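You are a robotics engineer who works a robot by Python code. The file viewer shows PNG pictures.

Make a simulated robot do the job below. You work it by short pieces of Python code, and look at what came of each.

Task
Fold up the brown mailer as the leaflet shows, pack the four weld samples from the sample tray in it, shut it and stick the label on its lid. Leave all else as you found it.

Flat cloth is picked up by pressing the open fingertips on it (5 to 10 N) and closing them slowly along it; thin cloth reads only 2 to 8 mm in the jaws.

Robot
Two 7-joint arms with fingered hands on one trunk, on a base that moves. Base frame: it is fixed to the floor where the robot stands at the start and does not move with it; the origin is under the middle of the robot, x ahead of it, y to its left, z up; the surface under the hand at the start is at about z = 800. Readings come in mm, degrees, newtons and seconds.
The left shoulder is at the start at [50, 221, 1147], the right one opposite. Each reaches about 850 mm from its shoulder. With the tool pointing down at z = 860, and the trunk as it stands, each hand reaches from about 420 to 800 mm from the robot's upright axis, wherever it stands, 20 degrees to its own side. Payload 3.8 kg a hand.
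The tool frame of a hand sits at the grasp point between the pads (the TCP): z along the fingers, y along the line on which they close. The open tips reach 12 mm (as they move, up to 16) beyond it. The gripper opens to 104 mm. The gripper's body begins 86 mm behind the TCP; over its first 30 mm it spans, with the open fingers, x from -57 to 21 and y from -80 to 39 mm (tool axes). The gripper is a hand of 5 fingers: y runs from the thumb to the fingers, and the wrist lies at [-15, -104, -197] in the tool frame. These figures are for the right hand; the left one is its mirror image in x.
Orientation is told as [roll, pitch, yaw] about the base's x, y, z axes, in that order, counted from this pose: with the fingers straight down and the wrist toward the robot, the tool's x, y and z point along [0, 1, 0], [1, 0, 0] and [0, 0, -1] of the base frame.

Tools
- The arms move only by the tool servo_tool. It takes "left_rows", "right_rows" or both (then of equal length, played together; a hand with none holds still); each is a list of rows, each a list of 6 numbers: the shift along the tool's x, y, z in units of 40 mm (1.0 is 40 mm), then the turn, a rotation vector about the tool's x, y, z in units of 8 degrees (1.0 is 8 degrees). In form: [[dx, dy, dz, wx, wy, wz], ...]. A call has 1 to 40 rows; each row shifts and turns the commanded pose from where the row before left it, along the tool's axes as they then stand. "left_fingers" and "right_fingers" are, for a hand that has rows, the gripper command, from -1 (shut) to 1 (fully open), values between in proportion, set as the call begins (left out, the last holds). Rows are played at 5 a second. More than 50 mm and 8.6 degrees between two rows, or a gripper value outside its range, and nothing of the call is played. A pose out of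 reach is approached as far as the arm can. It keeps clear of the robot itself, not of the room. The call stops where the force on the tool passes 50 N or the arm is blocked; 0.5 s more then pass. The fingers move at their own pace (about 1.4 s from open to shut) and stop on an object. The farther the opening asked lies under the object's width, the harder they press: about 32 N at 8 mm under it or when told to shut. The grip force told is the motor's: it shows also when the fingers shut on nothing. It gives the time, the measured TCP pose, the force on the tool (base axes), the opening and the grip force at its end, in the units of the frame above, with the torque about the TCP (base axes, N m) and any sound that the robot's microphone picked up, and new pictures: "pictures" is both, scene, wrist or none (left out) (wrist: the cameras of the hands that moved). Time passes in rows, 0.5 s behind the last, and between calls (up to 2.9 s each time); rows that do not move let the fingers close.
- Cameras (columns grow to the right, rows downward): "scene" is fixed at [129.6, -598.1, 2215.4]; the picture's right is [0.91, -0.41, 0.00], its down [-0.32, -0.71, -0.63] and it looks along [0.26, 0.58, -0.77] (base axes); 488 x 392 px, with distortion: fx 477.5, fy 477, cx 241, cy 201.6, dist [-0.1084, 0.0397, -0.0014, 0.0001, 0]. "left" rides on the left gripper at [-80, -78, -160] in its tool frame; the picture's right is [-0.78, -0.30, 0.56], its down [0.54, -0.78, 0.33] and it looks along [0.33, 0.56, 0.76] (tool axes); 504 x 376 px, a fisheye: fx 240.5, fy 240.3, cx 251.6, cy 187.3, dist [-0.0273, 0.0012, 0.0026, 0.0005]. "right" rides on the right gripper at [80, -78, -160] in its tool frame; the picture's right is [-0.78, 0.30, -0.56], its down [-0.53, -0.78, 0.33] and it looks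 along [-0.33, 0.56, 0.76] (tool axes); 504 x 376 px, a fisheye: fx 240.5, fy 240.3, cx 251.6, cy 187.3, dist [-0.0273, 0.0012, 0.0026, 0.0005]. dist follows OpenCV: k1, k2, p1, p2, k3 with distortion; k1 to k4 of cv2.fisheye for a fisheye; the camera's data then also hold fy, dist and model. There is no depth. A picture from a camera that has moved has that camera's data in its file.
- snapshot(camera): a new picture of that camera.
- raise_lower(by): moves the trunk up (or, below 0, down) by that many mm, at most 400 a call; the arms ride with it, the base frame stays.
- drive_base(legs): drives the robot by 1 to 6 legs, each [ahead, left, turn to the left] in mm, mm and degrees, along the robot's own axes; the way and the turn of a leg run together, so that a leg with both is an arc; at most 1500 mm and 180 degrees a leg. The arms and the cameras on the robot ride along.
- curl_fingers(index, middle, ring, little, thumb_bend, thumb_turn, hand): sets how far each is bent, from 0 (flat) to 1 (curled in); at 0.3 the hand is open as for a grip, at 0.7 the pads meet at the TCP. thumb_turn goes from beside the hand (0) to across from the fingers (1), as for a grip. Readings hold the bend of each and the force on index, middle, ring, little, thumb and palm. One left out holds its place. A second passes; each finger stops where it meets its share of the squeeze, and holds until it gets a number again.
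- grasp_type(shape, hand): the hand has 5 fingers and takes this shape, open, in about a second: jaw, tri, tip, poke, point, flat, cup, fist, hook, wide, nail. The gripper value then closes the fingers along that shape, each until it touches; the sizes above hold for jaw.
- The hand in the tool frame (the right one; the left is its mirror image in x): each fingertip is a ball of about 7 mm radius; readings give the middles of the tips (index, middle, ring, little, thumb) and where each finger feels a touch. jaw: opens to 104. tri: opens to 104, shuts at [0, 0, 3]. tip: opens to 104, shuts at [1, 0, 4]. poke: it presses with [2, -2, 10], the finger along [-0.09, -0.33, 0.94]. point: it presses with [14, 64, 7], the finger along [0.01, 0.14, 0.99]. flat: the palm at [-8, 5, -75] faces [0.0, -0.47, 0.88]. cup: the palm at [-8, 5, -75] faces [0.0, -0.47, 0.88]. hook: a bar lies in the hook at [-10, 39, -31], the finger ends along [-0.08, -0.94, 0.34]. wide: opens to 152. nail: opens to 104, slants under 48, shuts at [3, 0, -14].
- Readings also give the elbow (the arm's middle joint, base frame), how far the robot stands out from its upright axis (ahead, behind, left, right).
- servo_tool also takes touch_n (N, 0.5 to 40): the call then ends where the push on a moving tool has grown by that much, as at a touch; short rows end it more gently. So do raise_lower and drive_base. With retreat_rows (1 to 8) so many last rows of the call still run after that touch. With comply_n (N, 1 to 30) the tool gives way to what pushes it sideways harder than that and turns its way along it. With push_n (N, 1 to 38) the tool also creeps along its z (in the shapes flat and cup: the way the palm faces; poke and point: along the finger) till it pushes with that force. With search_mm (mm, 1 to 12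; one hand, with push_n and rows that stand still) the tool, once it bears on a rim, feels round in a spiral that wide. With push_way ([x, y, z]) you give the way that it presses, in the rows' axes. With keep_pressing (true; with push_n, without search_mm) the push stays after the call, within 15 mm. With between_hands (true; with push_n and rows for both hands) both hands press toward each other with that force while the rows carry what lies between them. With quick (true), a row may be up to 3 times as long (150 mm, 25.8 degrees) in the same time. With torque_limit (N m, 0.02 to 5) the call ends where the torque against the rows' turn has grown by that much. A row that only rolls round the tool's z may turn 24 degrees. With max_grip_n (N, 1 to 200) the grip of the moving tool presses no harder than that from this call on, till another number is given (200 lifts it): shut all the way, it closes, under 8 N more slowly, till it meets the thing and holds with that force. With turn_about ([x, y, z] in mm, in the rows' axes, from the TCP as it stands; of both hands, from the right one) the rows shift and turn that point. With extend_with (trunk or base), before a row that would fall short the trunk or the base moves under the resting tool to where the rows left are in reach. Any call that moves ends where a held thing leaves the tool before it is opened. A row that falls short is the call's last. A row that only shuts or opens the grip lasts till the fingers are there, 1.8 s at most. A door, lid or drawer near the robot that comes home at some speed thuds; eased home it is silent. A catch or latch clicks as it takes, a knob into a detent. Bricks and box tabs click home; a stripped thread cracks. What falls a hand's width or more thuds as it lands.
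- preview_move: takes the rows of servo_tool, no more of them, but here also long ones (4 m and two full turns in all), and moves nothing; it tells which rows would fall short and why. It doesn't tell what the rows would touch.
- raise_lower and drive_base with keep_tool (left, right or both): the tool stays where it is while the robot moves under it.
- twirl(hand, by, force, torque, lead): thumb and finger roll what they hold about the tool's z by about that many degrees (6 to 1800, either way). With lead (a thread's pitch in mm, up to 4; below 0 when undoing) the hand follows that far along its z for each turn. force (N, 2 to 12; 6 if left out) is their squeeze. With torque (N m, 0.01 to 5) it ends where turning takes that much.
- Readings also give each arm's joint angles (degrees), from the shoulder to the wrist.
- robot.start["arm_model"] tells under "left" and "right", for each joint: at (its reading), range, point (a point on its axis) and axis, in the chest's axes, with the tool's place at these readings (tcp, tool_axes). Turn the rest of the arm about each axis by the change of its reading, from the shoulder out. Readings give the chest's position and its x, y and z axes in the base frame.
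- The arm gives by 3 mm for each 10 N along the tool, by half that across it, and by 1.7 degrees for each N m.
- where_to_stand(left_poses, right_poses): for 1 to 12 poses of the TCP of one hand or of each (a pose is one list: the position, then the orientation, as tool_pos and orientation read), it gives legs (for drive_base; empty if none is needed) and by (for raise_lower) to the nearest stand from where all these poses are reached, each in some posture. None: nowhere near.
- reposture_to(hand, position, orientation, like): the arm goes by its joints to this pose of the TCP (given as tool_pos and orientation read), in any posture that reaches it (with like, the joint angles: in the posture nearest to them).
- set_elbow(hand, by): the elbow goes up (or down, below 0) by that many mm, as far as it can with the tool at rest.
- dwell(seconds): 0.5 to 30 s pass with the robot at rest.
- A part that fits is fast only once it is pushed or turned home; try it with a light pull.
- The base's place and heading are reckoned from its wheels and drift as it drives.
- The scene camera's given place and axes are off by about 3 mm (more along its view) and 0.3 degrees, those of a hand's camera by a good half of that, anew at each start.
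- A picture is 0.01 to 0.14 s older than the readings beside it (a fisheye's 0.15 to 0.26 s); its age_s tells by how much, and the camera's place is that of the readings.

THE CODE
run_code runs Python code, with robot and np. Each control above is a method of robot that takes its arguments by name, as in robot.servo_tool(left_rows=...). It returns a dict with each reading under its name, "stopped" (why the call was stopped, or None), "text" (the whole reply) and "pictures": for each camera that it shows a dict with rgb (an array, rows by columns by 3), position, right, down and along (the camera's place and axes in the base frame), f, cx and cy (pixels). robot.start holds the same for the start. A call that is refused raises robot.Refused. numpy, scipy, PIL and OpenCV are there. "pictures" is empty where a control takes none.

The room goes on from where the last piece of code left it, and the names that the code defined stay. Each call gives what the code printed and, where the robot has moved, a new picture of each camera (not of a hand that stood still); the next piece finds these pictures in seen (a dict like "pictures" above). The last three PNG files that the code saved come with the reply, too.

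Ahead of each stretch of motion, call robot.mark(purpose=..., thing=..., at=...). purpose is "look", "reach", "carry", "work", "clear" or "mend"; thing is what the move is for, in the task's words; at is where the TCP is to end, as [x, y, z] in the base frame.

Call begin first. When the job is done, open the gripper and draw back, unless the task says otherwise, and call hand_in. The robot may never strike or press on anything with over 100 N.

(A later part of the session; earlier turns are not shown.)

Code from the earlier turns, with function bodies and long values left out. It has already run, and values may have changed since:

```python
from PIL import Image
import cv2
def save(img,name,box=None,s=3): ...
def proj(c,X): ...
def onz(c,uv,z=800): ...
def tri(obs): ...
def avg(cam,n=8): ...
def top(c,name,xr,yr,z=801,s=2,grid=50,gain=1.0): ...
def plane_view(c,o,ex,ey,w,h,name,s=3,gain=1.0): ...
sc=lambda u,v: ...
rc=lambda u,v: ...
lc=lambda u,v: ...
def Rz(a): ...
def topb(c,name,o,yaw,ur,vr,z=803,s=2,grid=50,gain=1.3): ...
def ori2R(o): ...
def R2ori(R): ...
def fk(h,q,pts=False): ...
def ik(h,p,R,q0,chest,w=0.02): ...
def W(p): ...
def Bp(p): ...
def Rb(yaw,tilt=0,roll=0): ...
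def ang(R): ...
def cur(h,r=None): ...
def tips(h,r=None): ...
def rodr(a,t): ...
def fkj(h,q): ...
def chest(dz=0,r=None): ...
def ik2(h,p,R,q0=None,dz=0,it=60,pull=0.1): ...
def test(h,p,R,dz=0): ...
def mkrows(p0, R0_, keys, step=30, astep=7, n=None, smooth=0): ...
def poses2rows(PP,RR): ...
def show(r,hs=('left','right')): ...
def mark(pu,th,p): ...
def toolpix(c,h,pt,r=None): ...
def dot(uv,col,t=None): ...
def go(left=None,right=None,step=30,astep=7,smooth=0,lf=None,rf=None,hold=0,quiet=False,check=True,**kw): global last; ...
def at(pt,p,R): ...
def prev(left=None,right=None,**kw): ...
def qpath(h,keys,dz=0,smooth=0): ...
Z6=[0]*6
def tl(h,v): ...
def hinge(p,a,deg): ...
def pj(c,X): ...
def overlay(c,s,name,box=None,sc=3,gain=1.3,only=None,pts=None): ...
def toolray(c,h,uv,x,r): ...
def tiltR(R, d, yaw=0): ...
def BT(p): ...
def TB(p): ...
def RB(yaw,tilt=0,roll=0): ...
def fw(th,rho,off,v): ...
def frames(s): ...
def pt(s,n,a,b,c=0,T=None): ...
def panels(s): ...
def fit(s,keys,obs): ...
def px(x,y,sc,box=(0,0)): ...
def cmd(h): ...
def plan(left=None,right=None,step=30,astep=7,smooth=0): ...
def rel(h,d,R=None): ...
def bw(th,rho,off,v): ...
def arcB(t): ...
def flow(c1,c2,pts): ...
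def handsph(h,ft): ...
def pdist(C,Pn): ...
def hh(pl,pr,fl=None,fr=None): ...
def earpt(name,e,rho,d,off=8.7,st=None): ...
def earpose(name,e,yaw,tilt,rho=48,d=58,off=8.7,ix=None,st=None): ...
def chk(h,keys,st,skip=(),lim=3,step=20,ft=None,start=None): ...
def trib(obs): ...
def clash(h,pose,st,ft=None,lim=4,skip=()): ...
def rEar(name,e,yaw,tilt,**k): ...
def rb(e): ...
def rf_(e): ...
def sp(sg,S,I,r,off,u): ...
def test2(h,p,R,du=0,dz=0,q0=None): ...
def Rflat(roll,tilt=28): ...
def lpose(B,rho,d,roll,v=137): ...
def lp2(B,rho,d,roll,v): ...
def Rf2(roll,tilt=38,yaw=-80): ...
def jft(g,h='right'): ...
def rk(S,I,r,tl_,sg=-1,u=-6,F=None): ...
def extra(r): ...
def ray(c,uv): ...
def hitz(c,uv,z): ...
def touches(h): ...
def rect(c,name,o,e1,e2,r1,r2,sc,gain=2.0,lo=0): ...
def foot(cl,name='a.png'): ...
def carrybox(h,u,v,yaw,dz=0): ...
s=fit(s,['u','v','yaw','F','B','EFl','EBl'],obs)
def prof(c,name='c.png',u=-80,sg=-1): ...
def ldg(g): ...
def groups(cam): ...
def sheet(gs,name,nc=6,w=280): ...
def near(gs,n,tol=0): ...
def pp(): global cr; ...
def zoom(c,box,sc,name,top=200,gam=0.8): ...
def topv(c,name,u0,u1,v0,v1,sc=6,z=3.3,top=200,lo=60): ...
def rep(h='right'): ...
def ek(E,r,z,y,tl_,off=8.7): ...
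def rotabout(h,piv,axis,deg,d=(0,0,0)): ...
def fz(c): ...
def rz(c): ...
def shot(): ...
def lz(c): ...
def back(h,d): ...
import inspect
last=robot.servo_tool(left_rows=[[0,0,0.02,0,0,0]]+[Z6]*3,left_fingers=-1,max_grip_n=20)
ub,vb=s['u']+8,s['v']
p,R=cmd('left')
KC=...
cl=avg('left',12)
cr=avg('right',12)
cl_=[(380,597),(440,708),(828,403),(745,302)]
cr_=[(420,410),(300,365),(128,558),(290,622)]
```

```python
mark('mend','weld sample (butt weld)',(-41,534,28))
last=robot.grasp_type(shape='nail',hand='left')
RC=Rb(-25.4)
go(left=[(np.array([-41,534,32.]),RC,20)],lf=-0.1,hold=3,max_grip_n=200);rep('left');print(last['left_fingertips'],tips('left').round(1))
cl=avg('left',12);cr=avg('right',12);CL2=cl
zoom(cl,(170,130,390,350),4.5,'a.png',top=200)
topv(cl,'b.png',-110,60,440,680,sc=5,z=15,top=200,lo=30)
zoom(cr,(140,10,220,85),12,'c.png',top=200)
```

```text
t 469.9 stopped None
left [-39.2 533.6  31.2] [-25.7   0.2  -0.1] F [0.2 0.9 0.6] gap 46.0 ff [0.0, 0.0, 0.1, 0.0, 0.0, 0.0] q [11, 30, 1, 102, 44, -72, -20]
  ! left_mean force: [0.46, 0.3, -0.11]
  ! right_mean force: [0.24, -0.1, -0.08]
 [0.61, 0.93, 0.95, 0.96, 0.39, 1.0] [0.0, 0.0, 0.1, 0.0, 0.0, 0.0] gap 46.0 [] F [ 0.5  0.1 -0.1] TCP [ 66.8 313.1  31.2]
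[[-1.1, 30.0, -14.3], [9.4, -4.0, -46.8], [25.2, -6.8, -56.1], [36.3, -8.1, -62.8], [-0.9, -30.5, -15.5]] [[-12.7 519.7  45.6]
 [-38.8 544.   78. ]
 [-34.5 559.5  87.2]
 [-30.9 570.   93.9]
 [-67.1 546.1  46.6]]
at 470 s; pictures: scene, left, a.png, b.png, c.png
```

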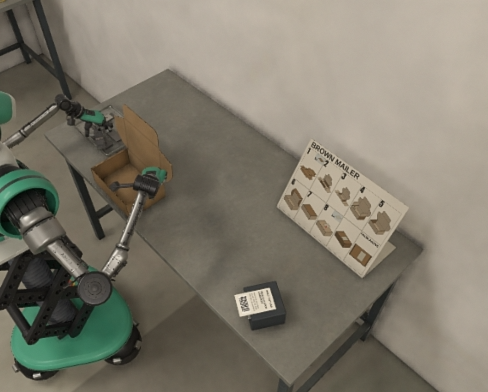

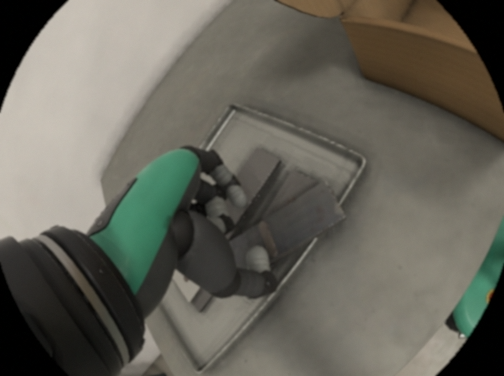

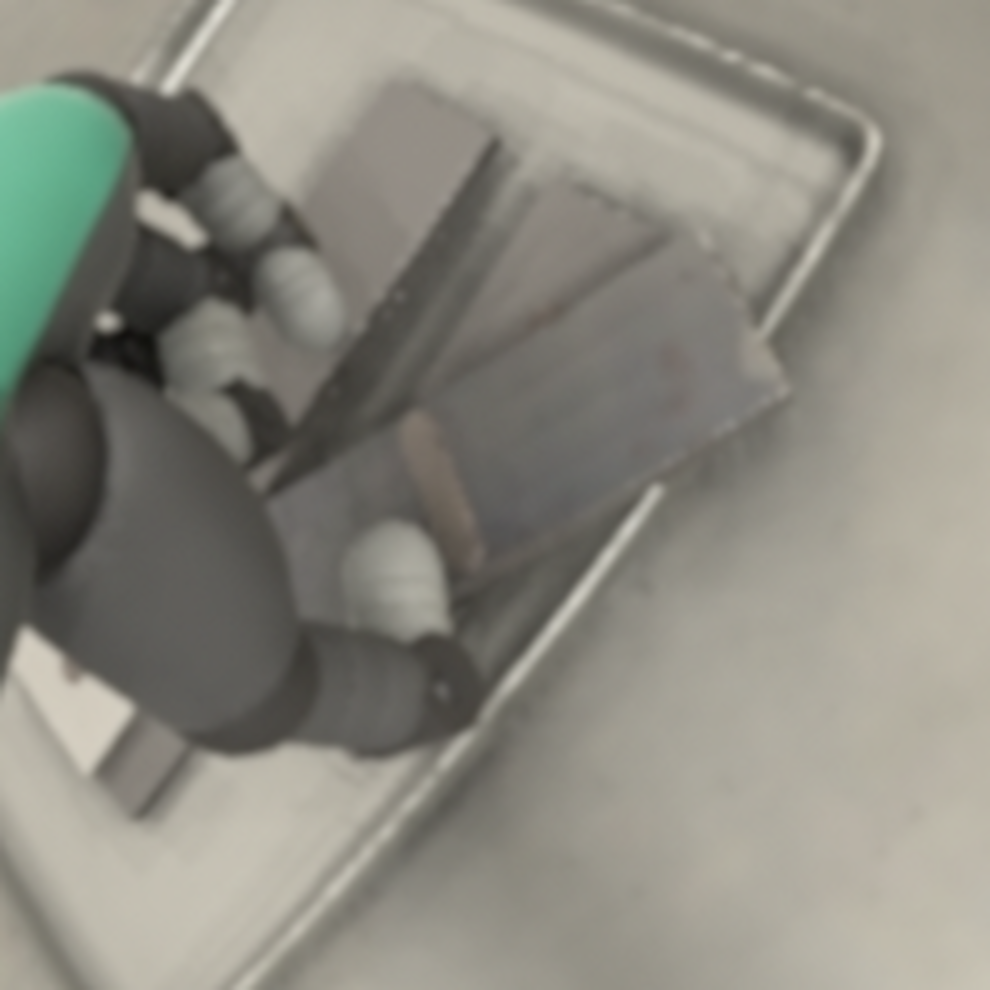

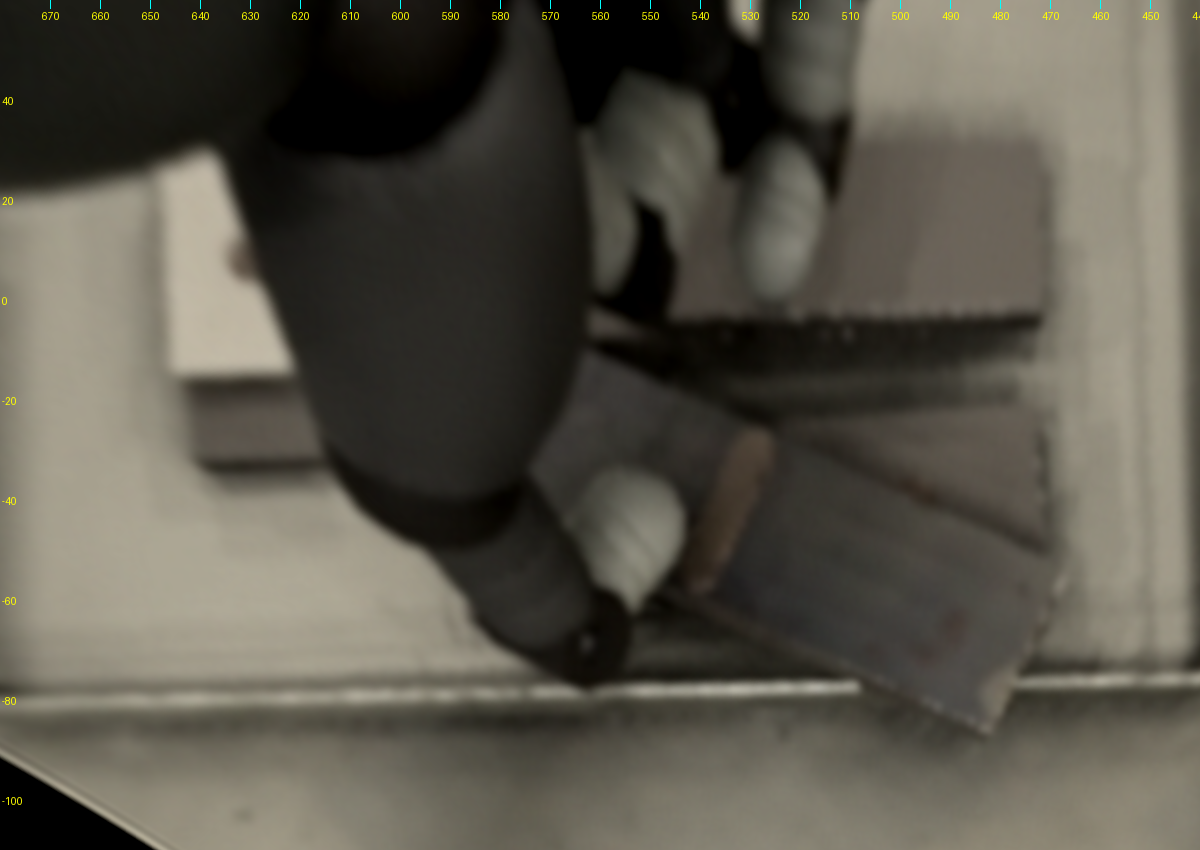

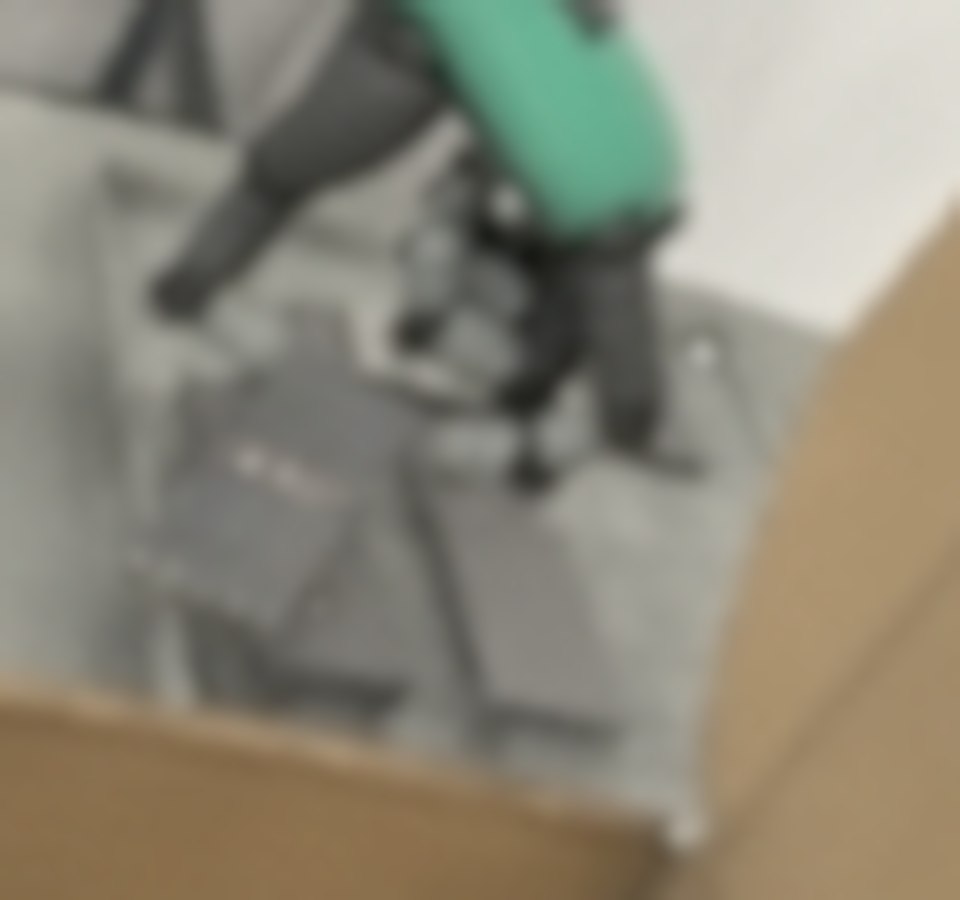

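```python
cr=avg('right',30);CR1=cr
a=cv2.resize(cr['rgb'][20:85,140:215].astype(np.float32),None,fx=14,fy=14,interpolation=cv2.INTER_LANCZOS4)
a=a+1.2*(a-cv2.GaussianBlur(a,(0,0),14))
Image.fromarray(np.clip((a-70)/(190-70)*255,0,255).astype(np.uint8)).save('c.png')
P2={'Afr':((545,178),(408,685)),'Bnr':((497,135),(490,705)),'Bfr':((400,75),(628,722)),'c4':((695,228),(290,622)),'c3':((793,392),(128,558))}
for k,(a_,b_) in P2.items(): print(k,trib([(CL2,px(*a_,4.5,(170,130))),(CR1,px(*b_,12,(140,10)))]))
print(Bp(CL2['position']))
def sharp(c,box,sc,name,lo=50,hi=200,k=1.0):
    a=cv2.resize(c['rgb'][box[1]:box[3],box[0]:box[2]].astype(np.float32),None,fx=sc,fy=sc,interpolation=cv2.INTER_LANCZOS4)
    a=a+k*(a-cv2.GaussianBlur(a,(0,0),sc));Image.fromarray(np.clip((a-lo)/(hi-lo)*255,0,255).astype(np.uint8)).save(name)
sharp(avg('left',30),(230,135,375,280),7,'a.png')
```

```text
Afr (array([-15.2, 473.1,   8.1]), array([ 0.4,  0.3,  1.3, -0.3]))
Bnr (array([  1.9, 470.5,   8.4]), array([ 0.2,  0.1,  0.6, -0.2]))
Bfr (array([ 33.2, 470.2,  12. ]), array([ 0.1,  0. ,  0.2, -0.1]))
c4 (array([-55.1, 467.6,  18.3]), array([-0.3, -0.2, -1. ,  0.1]))
c3 (array([-87.9, 482.2,  17.5]), array([-0.1, -0.1, -0.3, -0. ]))
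[-144.44311142  494.62125668  191.        ]
at 470 s; pictures: c.png, a.png
```

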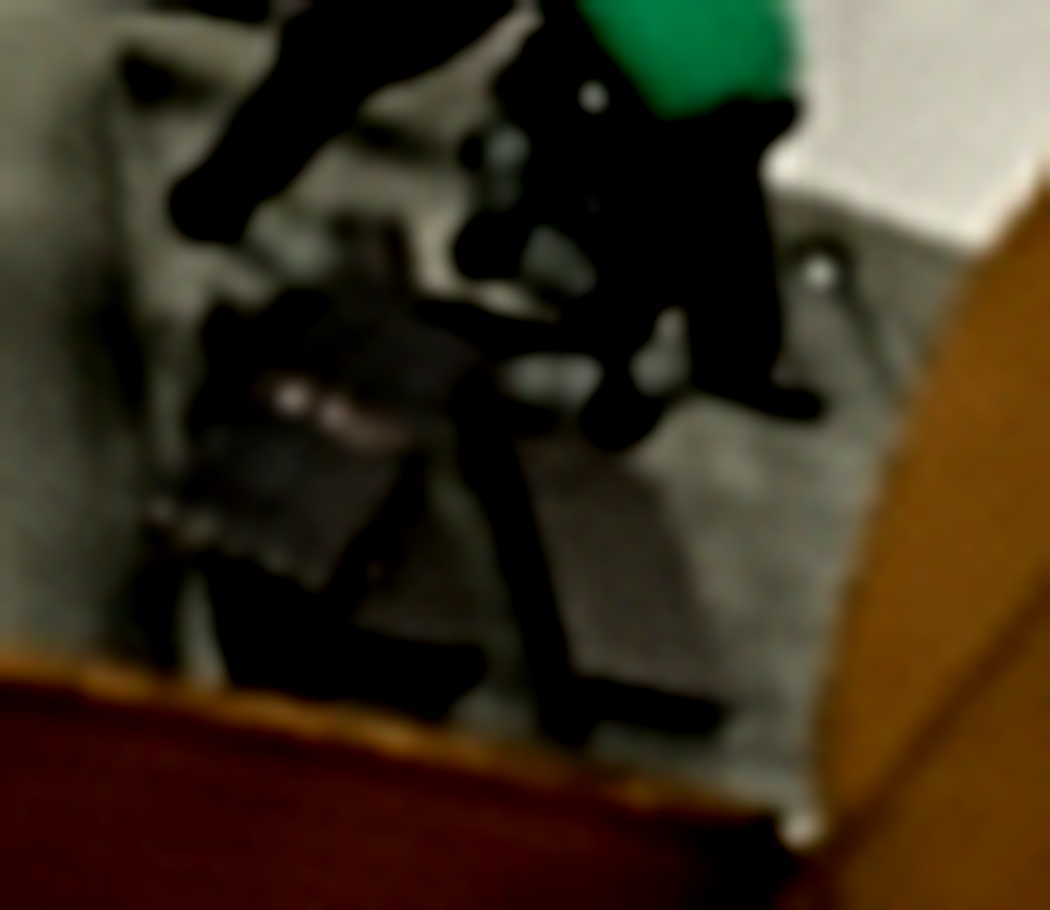

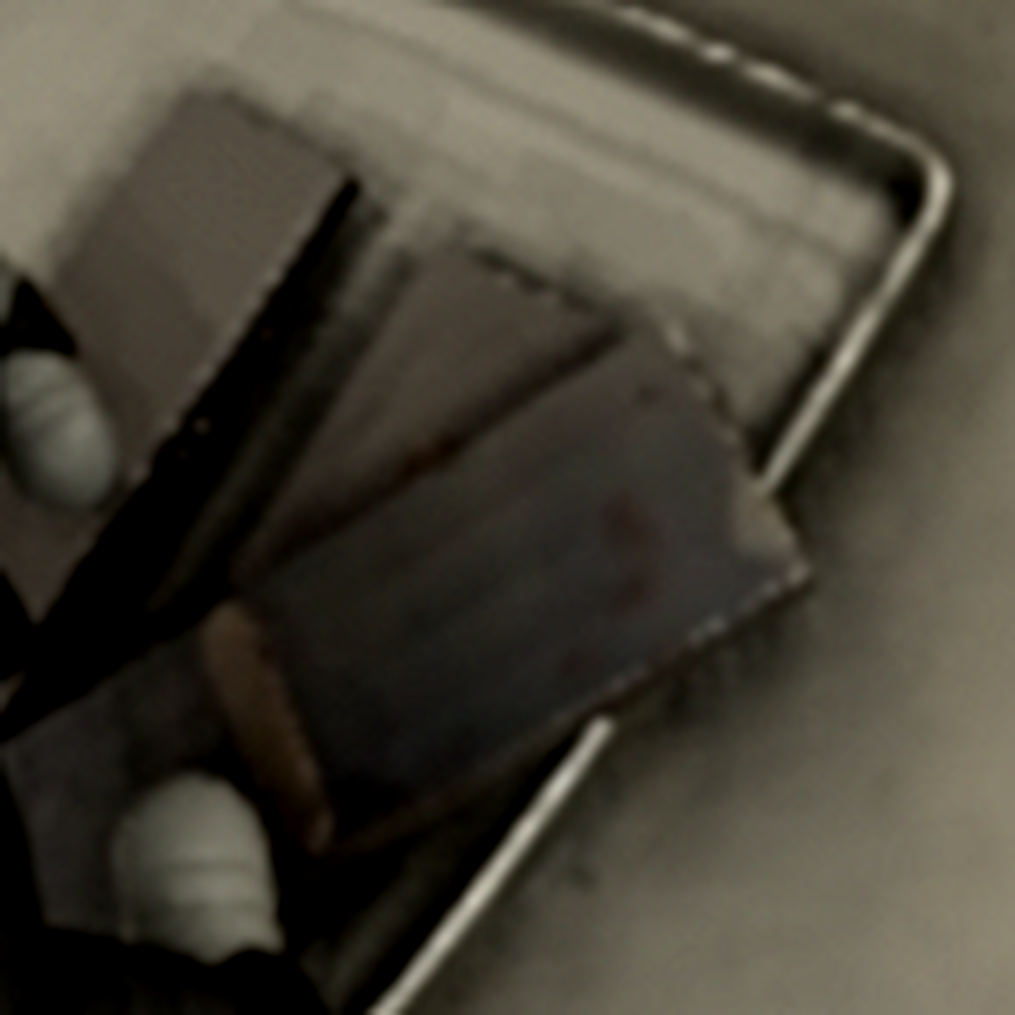

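```python
pc,_=cmd('left');pr,_=cur('left');print(pc,pr)
Cc=np.array([-42.9,533.1,16.5])+(pc-pr)*[1,1,0];print(Cc)
mark('mend','weld sample (butt weld)',(Cc[0],Cc[1],18))
RC=Rb(-25.4,0,-11)
go(left=[(np.array([Cc[0],Cc[1]+2,48.]),RC,12)],quiet=True)
last=robot.grasp_type(shape='tri',hand='left')
last=robot.servo_tool(left_rows=[Z6]*3,left_fingers=-0.17)
go(left=[(np.array([Cc[0],Cc[1]+2,33.]),RC,10)],hold=1);rep('left');print(last['left_fingertips'],tips('left').round(1))
cl=avg('left',12);CL3=cl
zoom(cl,(170,130,390,350),4.5,'a.png',top=200)
topv(cl,'b.png',-110,60,440,680,sc=5,z=16.5,top=200,lo=30);
```

```text
[-40.52027833 533.41572351  31.73789197] [-39.17903677 533.63157054  31.2       ]
[-44.24124157 532.88415297  16.5       ]
t 474.4 stopped None
left [-44.6 536.7  31.1] [-25.3   0.3 -11.4] F [-0.7  0.4 -0.1] gap 42.8 ff [0.0, 0.0, 0.0, 0.0, 0.0, 0.1] q [14, 29, 5, 96, 54, -76, -22]
 [0.53, 0.54, 0.95, 0.96, 0.54, 1.0] [0.0, 0.0, 0.0, 0.0, 0.0, 0.1] gap 42.8 [] F [-0.7  0.4 -0.1] TCP [ 61.4 316.2  31.1]
[[-7.9, 29.2, 3.7], [8.4, 28.2, 4.5], [25.6, -6.4, -54.9], [36.3, -8.1, -62.8], [0.2, -29.1, 3.6]] [[-21.8 516.6  29.2]
 [-15.9 531.3  25.2]
 [-35.2 572.1  79.8]
 [-31.6 583.7  85.4]
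 [-71.1 548.7  27.4]]
at 474 s; pictures: scene, left, a.png, b.png
```

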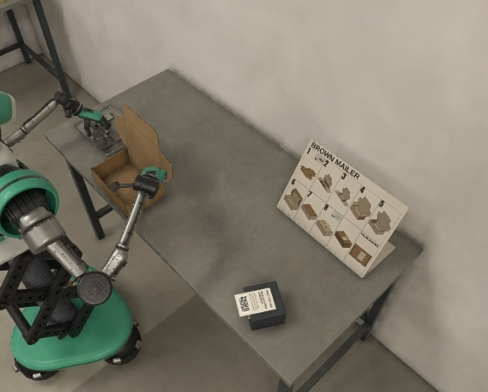

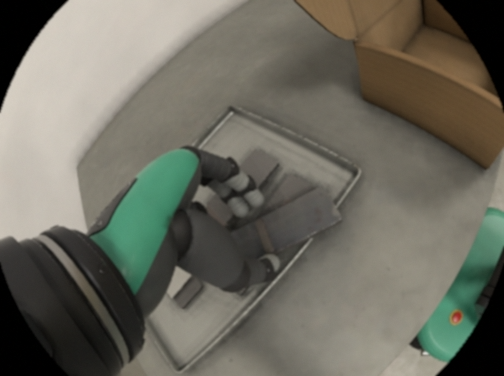

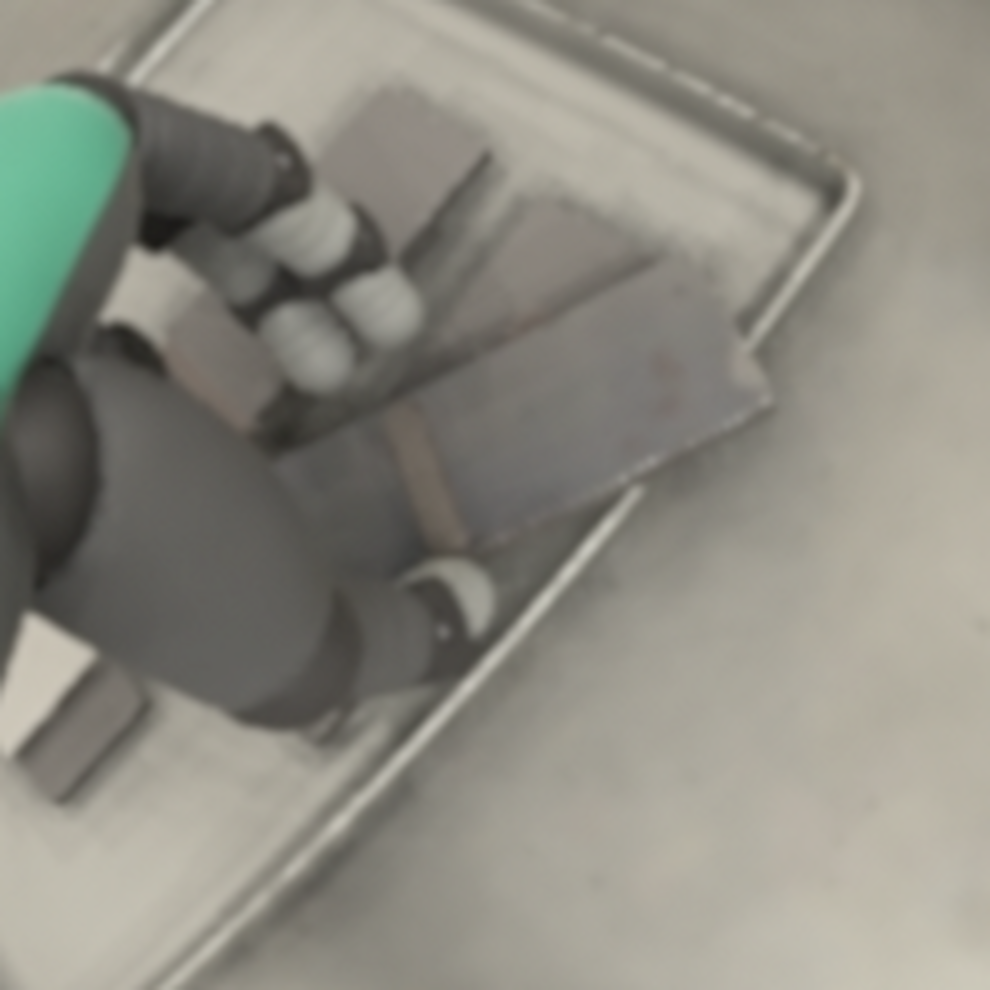

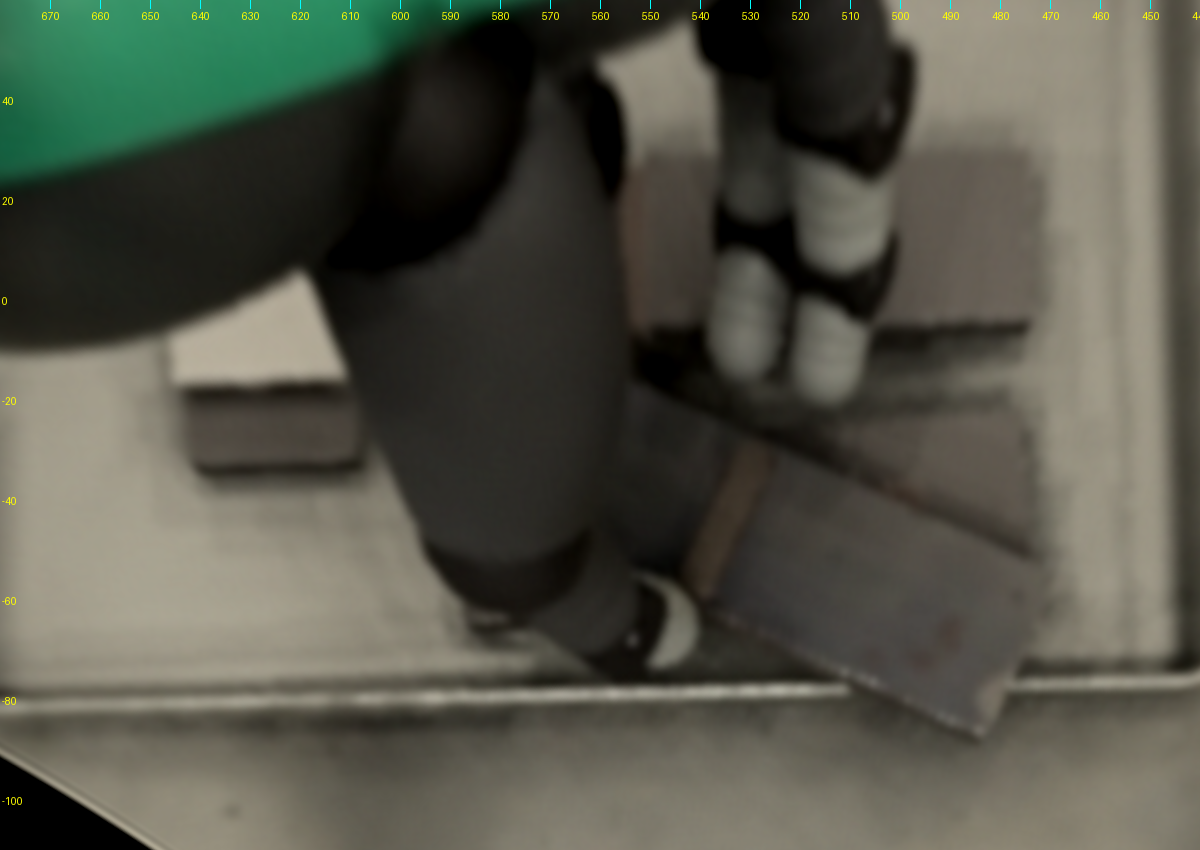

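```python
p,R=cmd('left');print(p)
go(left=[(p+[1.8,-0.9,-3],R,4),(p+[1.8,-0.9,-17.5],R,2.5)],touch_n=3)
rep('left');print(tips('left').round(1));print(cmd('left')[0])
cl=avg('left',12);zoom(cl,(200,160,350,310),6,'a.png',top=180)
```

```text
[-44.22203431 534.44740814  33.09832584]
t 476.5 stopped stopped in row 7 (left hand): the force on the tool changed by as much as was asked; the commanded pose now lies on the row's line, as far along as the tool got
left [-42.1 534.7  20.1] [-25.3   0.3 -11.3] F [-1.2  0.6  1.1] gap 43.2 ff [0.0, 1.1, 0.0, 0.0, 0.8, 0.1] q [14, 29, 4, 94, 54, -75, -23]
["stopped in row 7 (left hand): the force on the tool changed by as much as was asked; the commanded pose now lies on the row's line, as far along as the tool got"] [0.53, 0.54, 0.95, 0.96, 0.53, 1.0] [0.0, 1.1, 0.0, 0.0, 0.8, 0.1] gap 43.2 [[102.6, 307.5, 13.9], [40.1, 324.3, 15.8]] F [-1.2  0.6  1.1] TCP [ 63.9 314.2  20.1]
[[-19.3 514.6  18.2]
 [-13.4 529.3  14.2]
 [-32.8 570.   68.9]
 [-29.2 581.6  74.5]
 [-68.9 548.   16.9]]
[-42.19172687 533.77145286  19.96845048]
at 476 s; pictures: scene, left, a.png
```

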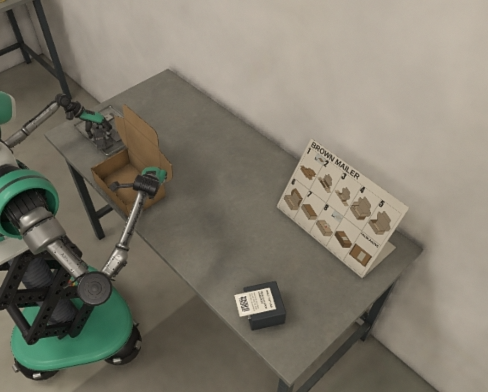

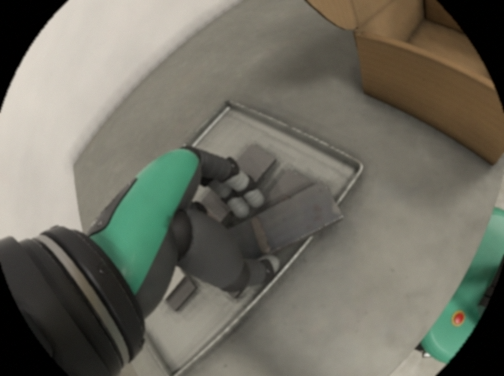

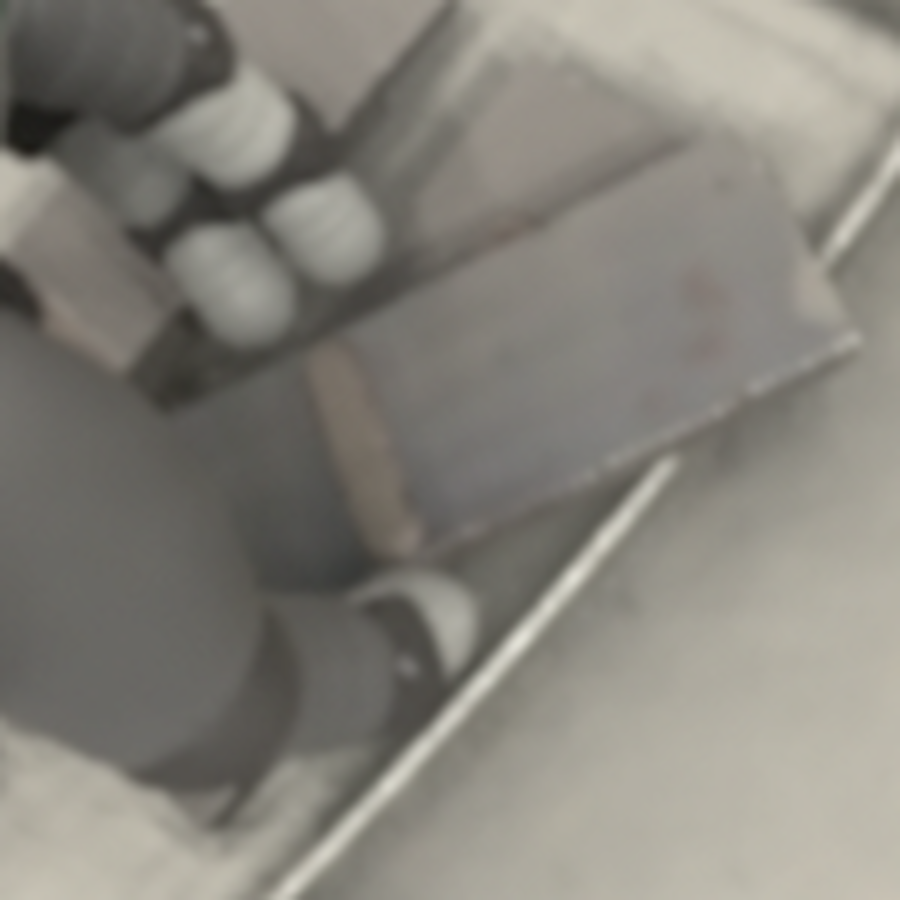

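```python
p,R=cmd('left')
last=robot.servo_tool(left_rows=[Z6]*2,left_fingers=-0.29);rep('left')
go(left=[(p+[0,0,-6],R,1.5)],touch_n=3)
rep('left');print(tips('left').round(1));print(cmd('left')[0])
cl=avg('left',12);zoom(cl,(200,160,350,310),6,'a.png',top=180)
```

```text
[0.56, 0.56, 1.0, 1.0, 0.57, 1.0] [2.1, 1.7, 0.1, 0.0, 3.6, 0.0] gap 34.6 [[81.1, 293.3, 13.1], [84.9, 312.4, 15.7], [46.2, 320.6, 13.3]] F [0.5 0.1 1.7] TCP [ 64.2 313.6  20.1]
t 479.2 stopped stopped in row 5 (left hand): the force on the tool changed by as much as was asked; the commanded pose now lies on the row's line, as far along as the tool got
left [-41.3 533.7  20.3] [-25.2   0.3 -11.4] F [0.3 0.6 2.7] gap 36.3 ff [3.3, 1.1, 0.1, 0.1, 2.9, 0.0] q [14, 29, 4, 94, 54, -75, -23]
["stopped in row 5 (left hand): the force on the tool changed by as much as was asked; the commanded pose now lies on the row's line, as far along as the tool got"] [0.55, 0.57, 0.99, 0.99, 0.56, 1.0] [3.3, 1.1, 0.1, 0.1, 2.9, 0.0] gap 36.3 [[83.5, 289.9, 11.6], [84.9, 312.7, 16.1], [45.9, 321.4, 13.0]] F [0.3 0.6 2.7] TCP [ 64.7 313.2  20.3]
[[-20.  514.1  17.8]
 [-16.1 530.7  14.7]
 [-31.  569.6  74.8]
 [-26.9 581.5  77.2]
 [-63.2 542.2  18.7]]
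[-42.33331354 534.14590301  19.05755393]
at 479 s; pictures: scene, left, a.png
```

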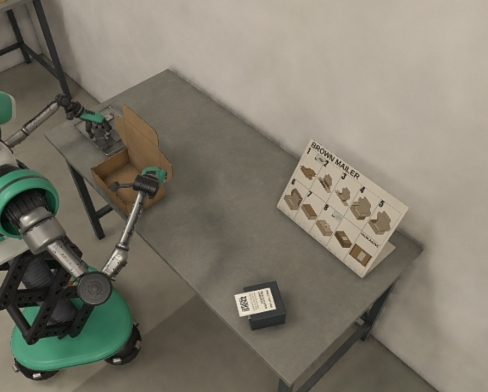

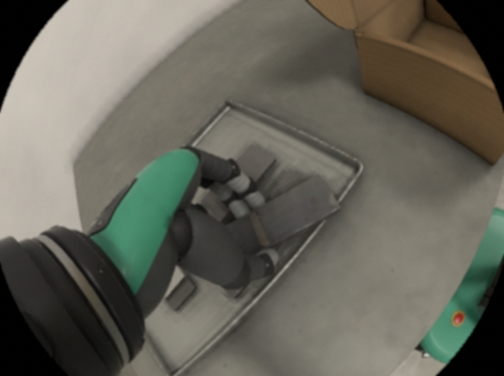

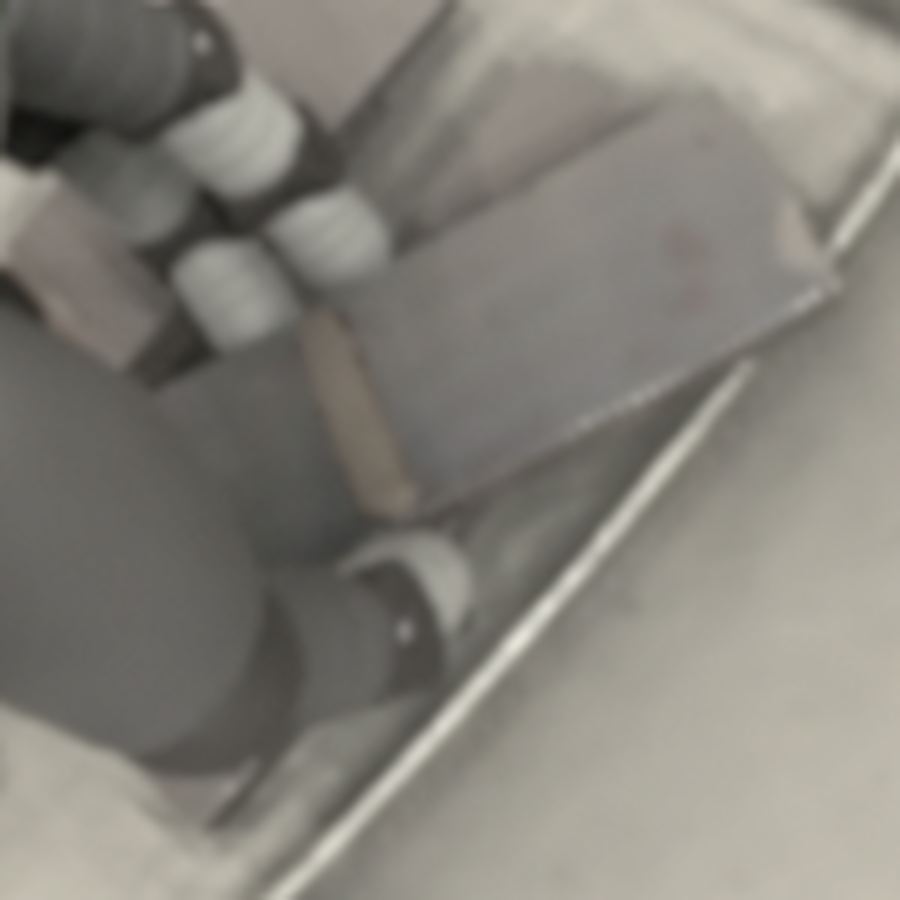

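```python
last=robot.servo_tool(left_rows=[Z6]*3,left_fingers=-1,max_grip_n=20);rep('left');print(last['left_fingertips'])
p,R=cmd('left')
go(left=[(p+[0,0,14],R,5)],hold=2,quiet=True);rep('left');print(last['left_fingertips'],last['left_wrist_torque'])
c1=avg('left',4)
last=robot.dwell(seconds=1.5);rep('left');print(last['left_fingertips'],last['left_wrist_torque'])
cl=avg('left',4)
zoom(c1,(200,160,350,310),6,'a.png',top=180);zoom(cl,(200,160,350,310),6,'b.png',top=180)
zoom(avg('right',12),(140,10,220,85),12,'c.png',top=200)
```

```text
[0.56, 0.58, 1.0, 1.0, 0.58, 1.0] [7.2, 6.2, 0.1, 0.1, 14.4, 0.0] gap 32.9 [[82.3, 291.4, 13.2], [85.1, 312.9, 15.6], [47.6, 320.6, 14.8]] F [ 1.1 -0.1  3.4] TCP [ 64.8 313.5  20.8]
[[-8.3, 26.8, 4.4], [8.3, 23.4, 4.1], [24.6, -4.2, -62.7], [37.0, -7.4, -68.6], [-2.4, -21.8, 2.2]]
 [0.57, 0.58, 1.0, 1.0, 0.58, 1.0] [8.0, 10.0, 0.1, 0.1, 17.8, 0.0] gap 29.4 [[76.3, 296.4, 31.3], [82.9, 312.4, 28.6], [47.7, 320.3, 31.3]] F [-0.2 -0.1 -2.5] TCP [ 63.1 313.7  33.6]
[[-8.9, 22.3, 3.7], [7.5, 22.4, 3.6], [25.0, -5.0, -65.2], [36.8, -6.4, -70.4], [-0.2, -21.9, 3.9]] [-0.03, 0.0, 0.0]
 [0.57, 0.58, 1.0, 1.0, 0.58, 1.0] [8.4, 9.5, 0.0, 0.0, 17.8, 0.1] gap 29.4 [[75.4, 297.0, 30.9], [82.2, 312.4, 27.4], [47.1, 320.2, 30.1]] F [ 0.2 -0.1 -3.1] TCP [ 63.1 313.6  33.5]
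[[-8.9, 22.3, 3.7], [7.5, 22.4, 3.6], [25.0, -5.0, -65.2], [36.8, -6.4, -70.4], [-0.2, -21.9, 3.9]] [0.02, 0.0, 0.0]
at 483 s; pictures: scene, left, a.png, b.png, c.png
```

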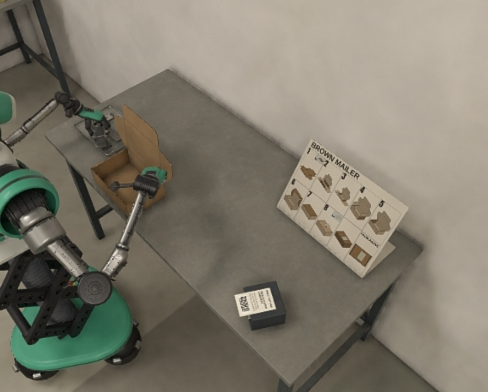

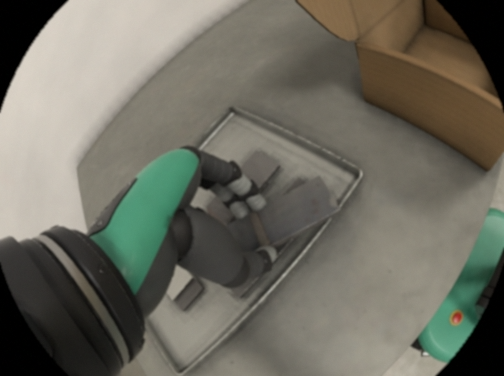

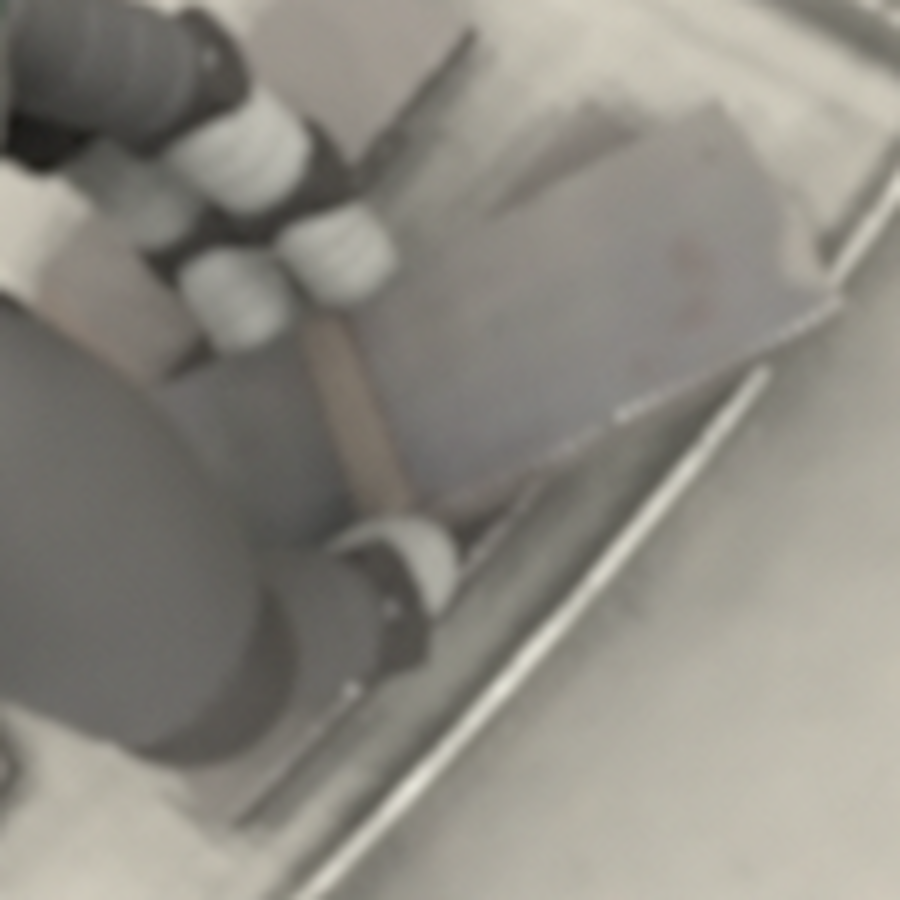

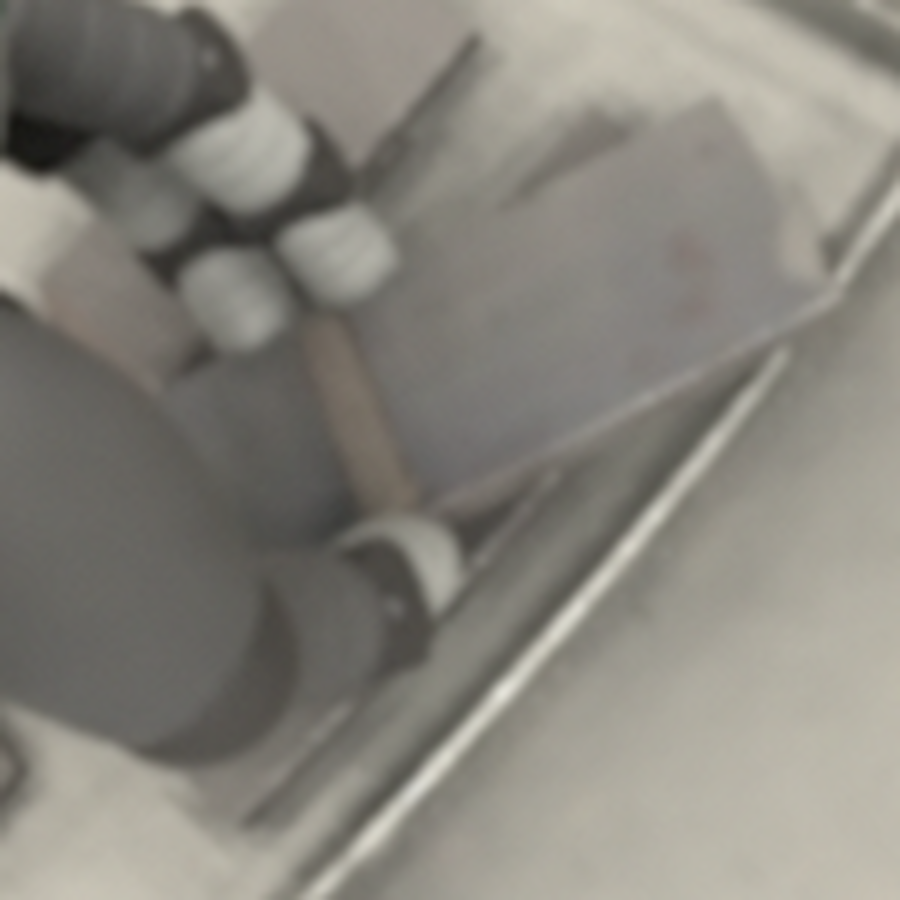

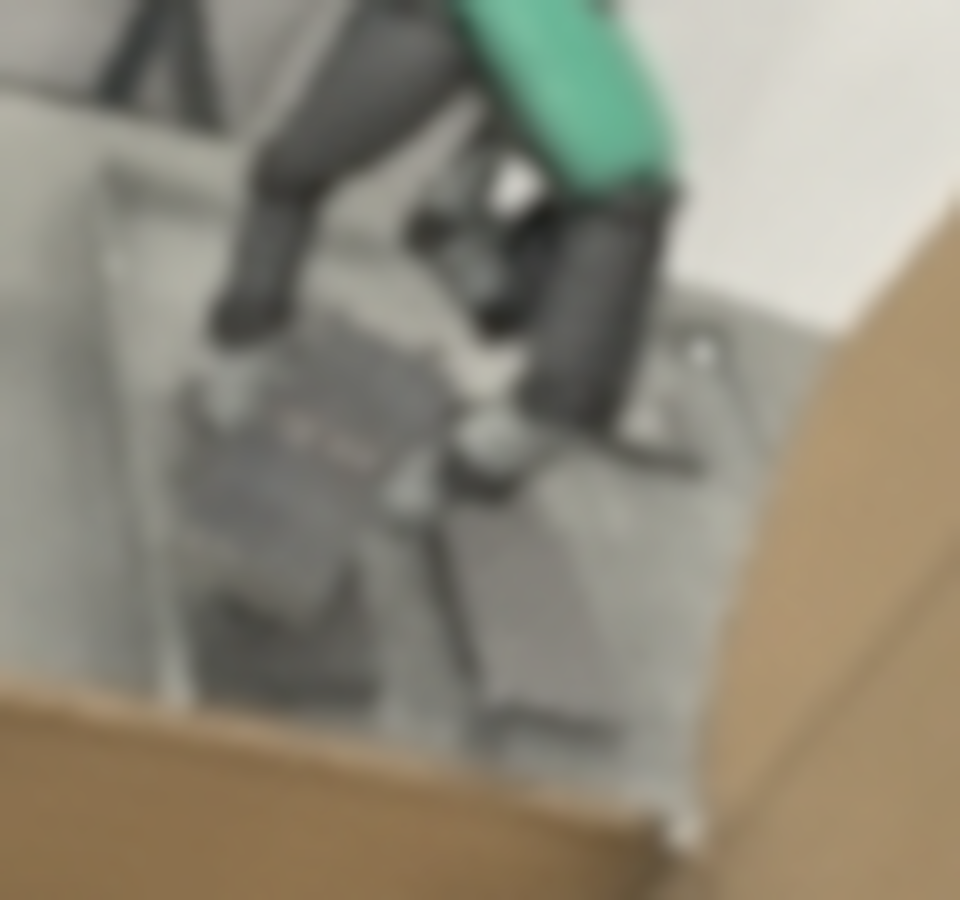

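```python
def intool(c,uv,h='left',ax=1,val=0):
    o,d=ray(c,uv);p,R=cur(h);o=R.T@(o-p);d=R.T@d
    return (o+d*(val-o[ax])/d[ax]).round(1)
for nm,pts_,y in (('near',[(470,490),(650,398),(835,298)],-18.0),('far',[(175,380),(480,220),(715,98)],18.4)):
    print(nm,[intool(cl,px(*q,6,(200,160)),val=y).tolist() for q in pts_])
print(last['left_touch'])
cl=avg('left',30);sharp(cl,(215,170,315,270),9,'a.png',lo=40,hi=170,k=0.8)
```

```text
near [[-16.3, -18.0, -6.7], [-40.3, -18.0, -3.4], [-64.7, -18.0, 0.1]]
far [[20.0, 18.4, -5.6], [-28.2, 18.4, 2.4], [-63.0, 18.4, 9.4]]
[[-9.0, 18.2, 4.4], [8.2, 17.8, 4.6], None, None, [-0.1, -17.3, 3.5]]
at 483 s; pictures: a.png
```

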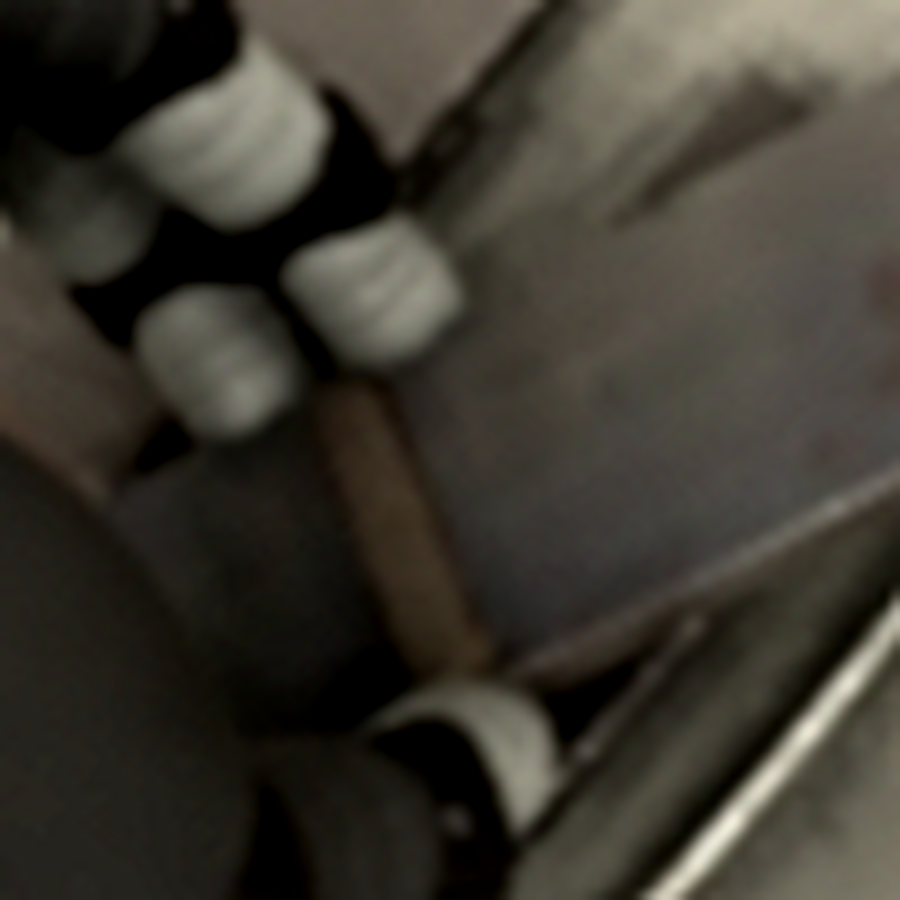

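```python
p,R=cmd('left');s['v']=222;vb=s['v']
RP=Rb(-90,0,-3)
KC=[(p+[-4,-2,20],R,12),(np.array([-75,490,85.]),Rb(-48,0,-9),20),(np.array([-116,410,122.]),Rb(-78,0,-6),25),(np.array([-116,300,124.]),RP,28),(np.array([ub-5,vb-35,110.]),RP,25),(np.array([ub-1,vb-44,45.]),RP,20)]
chk('left',KC+[(np.array([ub-1,vb-44,16.]),RP)],s,lim=10)
mark('carry','weld sample (butt weld)',(ub,vb-44,16))
go(left=KC,smooth=2,hold=1,astep=5.5);rep('left');print(last['left_touch'])
cl=avg('left');cr=avg('right');overlay(cl,s,'a.png',sc=2);overlay(cr,s,'b.png',sc=2)
```

```text
[ 63. 312.  34.] [-25.3  -0.  -11.3] ['tray/mt -0']
   [ 61. 311.  45.] [-25.3  -0.  -11.3] ['tray/mt 11']
   [  7. -44.  36.] [-90.  -0.  -3.] ['Ir/m1 9']
   [  7. -44.  16.] [-90.  -0.  -3.] ['base/tt 1', 'Ir/m1 9', 'table/tt 5']
  nearest to other hand ('m1', 'i2', 100)
t 488.6 stopped None
left [-100.1  178.4   44.3] [-90.1   0.1  -3. ] F [ 0.1  0.6 -3.2] gap 29.2 ff [7.8, 10.6, 0.0, 0.1, 18.3, 0.1] q [43, 12, -47, 86, 63, -78, -43]
 [0.57, 0.58, 1.0, 1.0, 0.58, 1.0] [7.8, 10.6, 0.0, 0.1, 18.3, 0.1] gap 29.2 [[-3.8, -63.0, 40.1], [13.2, -62.6, 39.6], [4.6, -25.8, 40.6]] F [ 0.1  0.6 -3.2] TCP [  5.9 -43.6  44.3]
[[-9.4, 19.4, 4.7], [7.6, 19.0, 4.3], None, None, [-1.2, -17.8, 3.7]]
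at 489 s; pictures: scene, left, a.png, b.png
```

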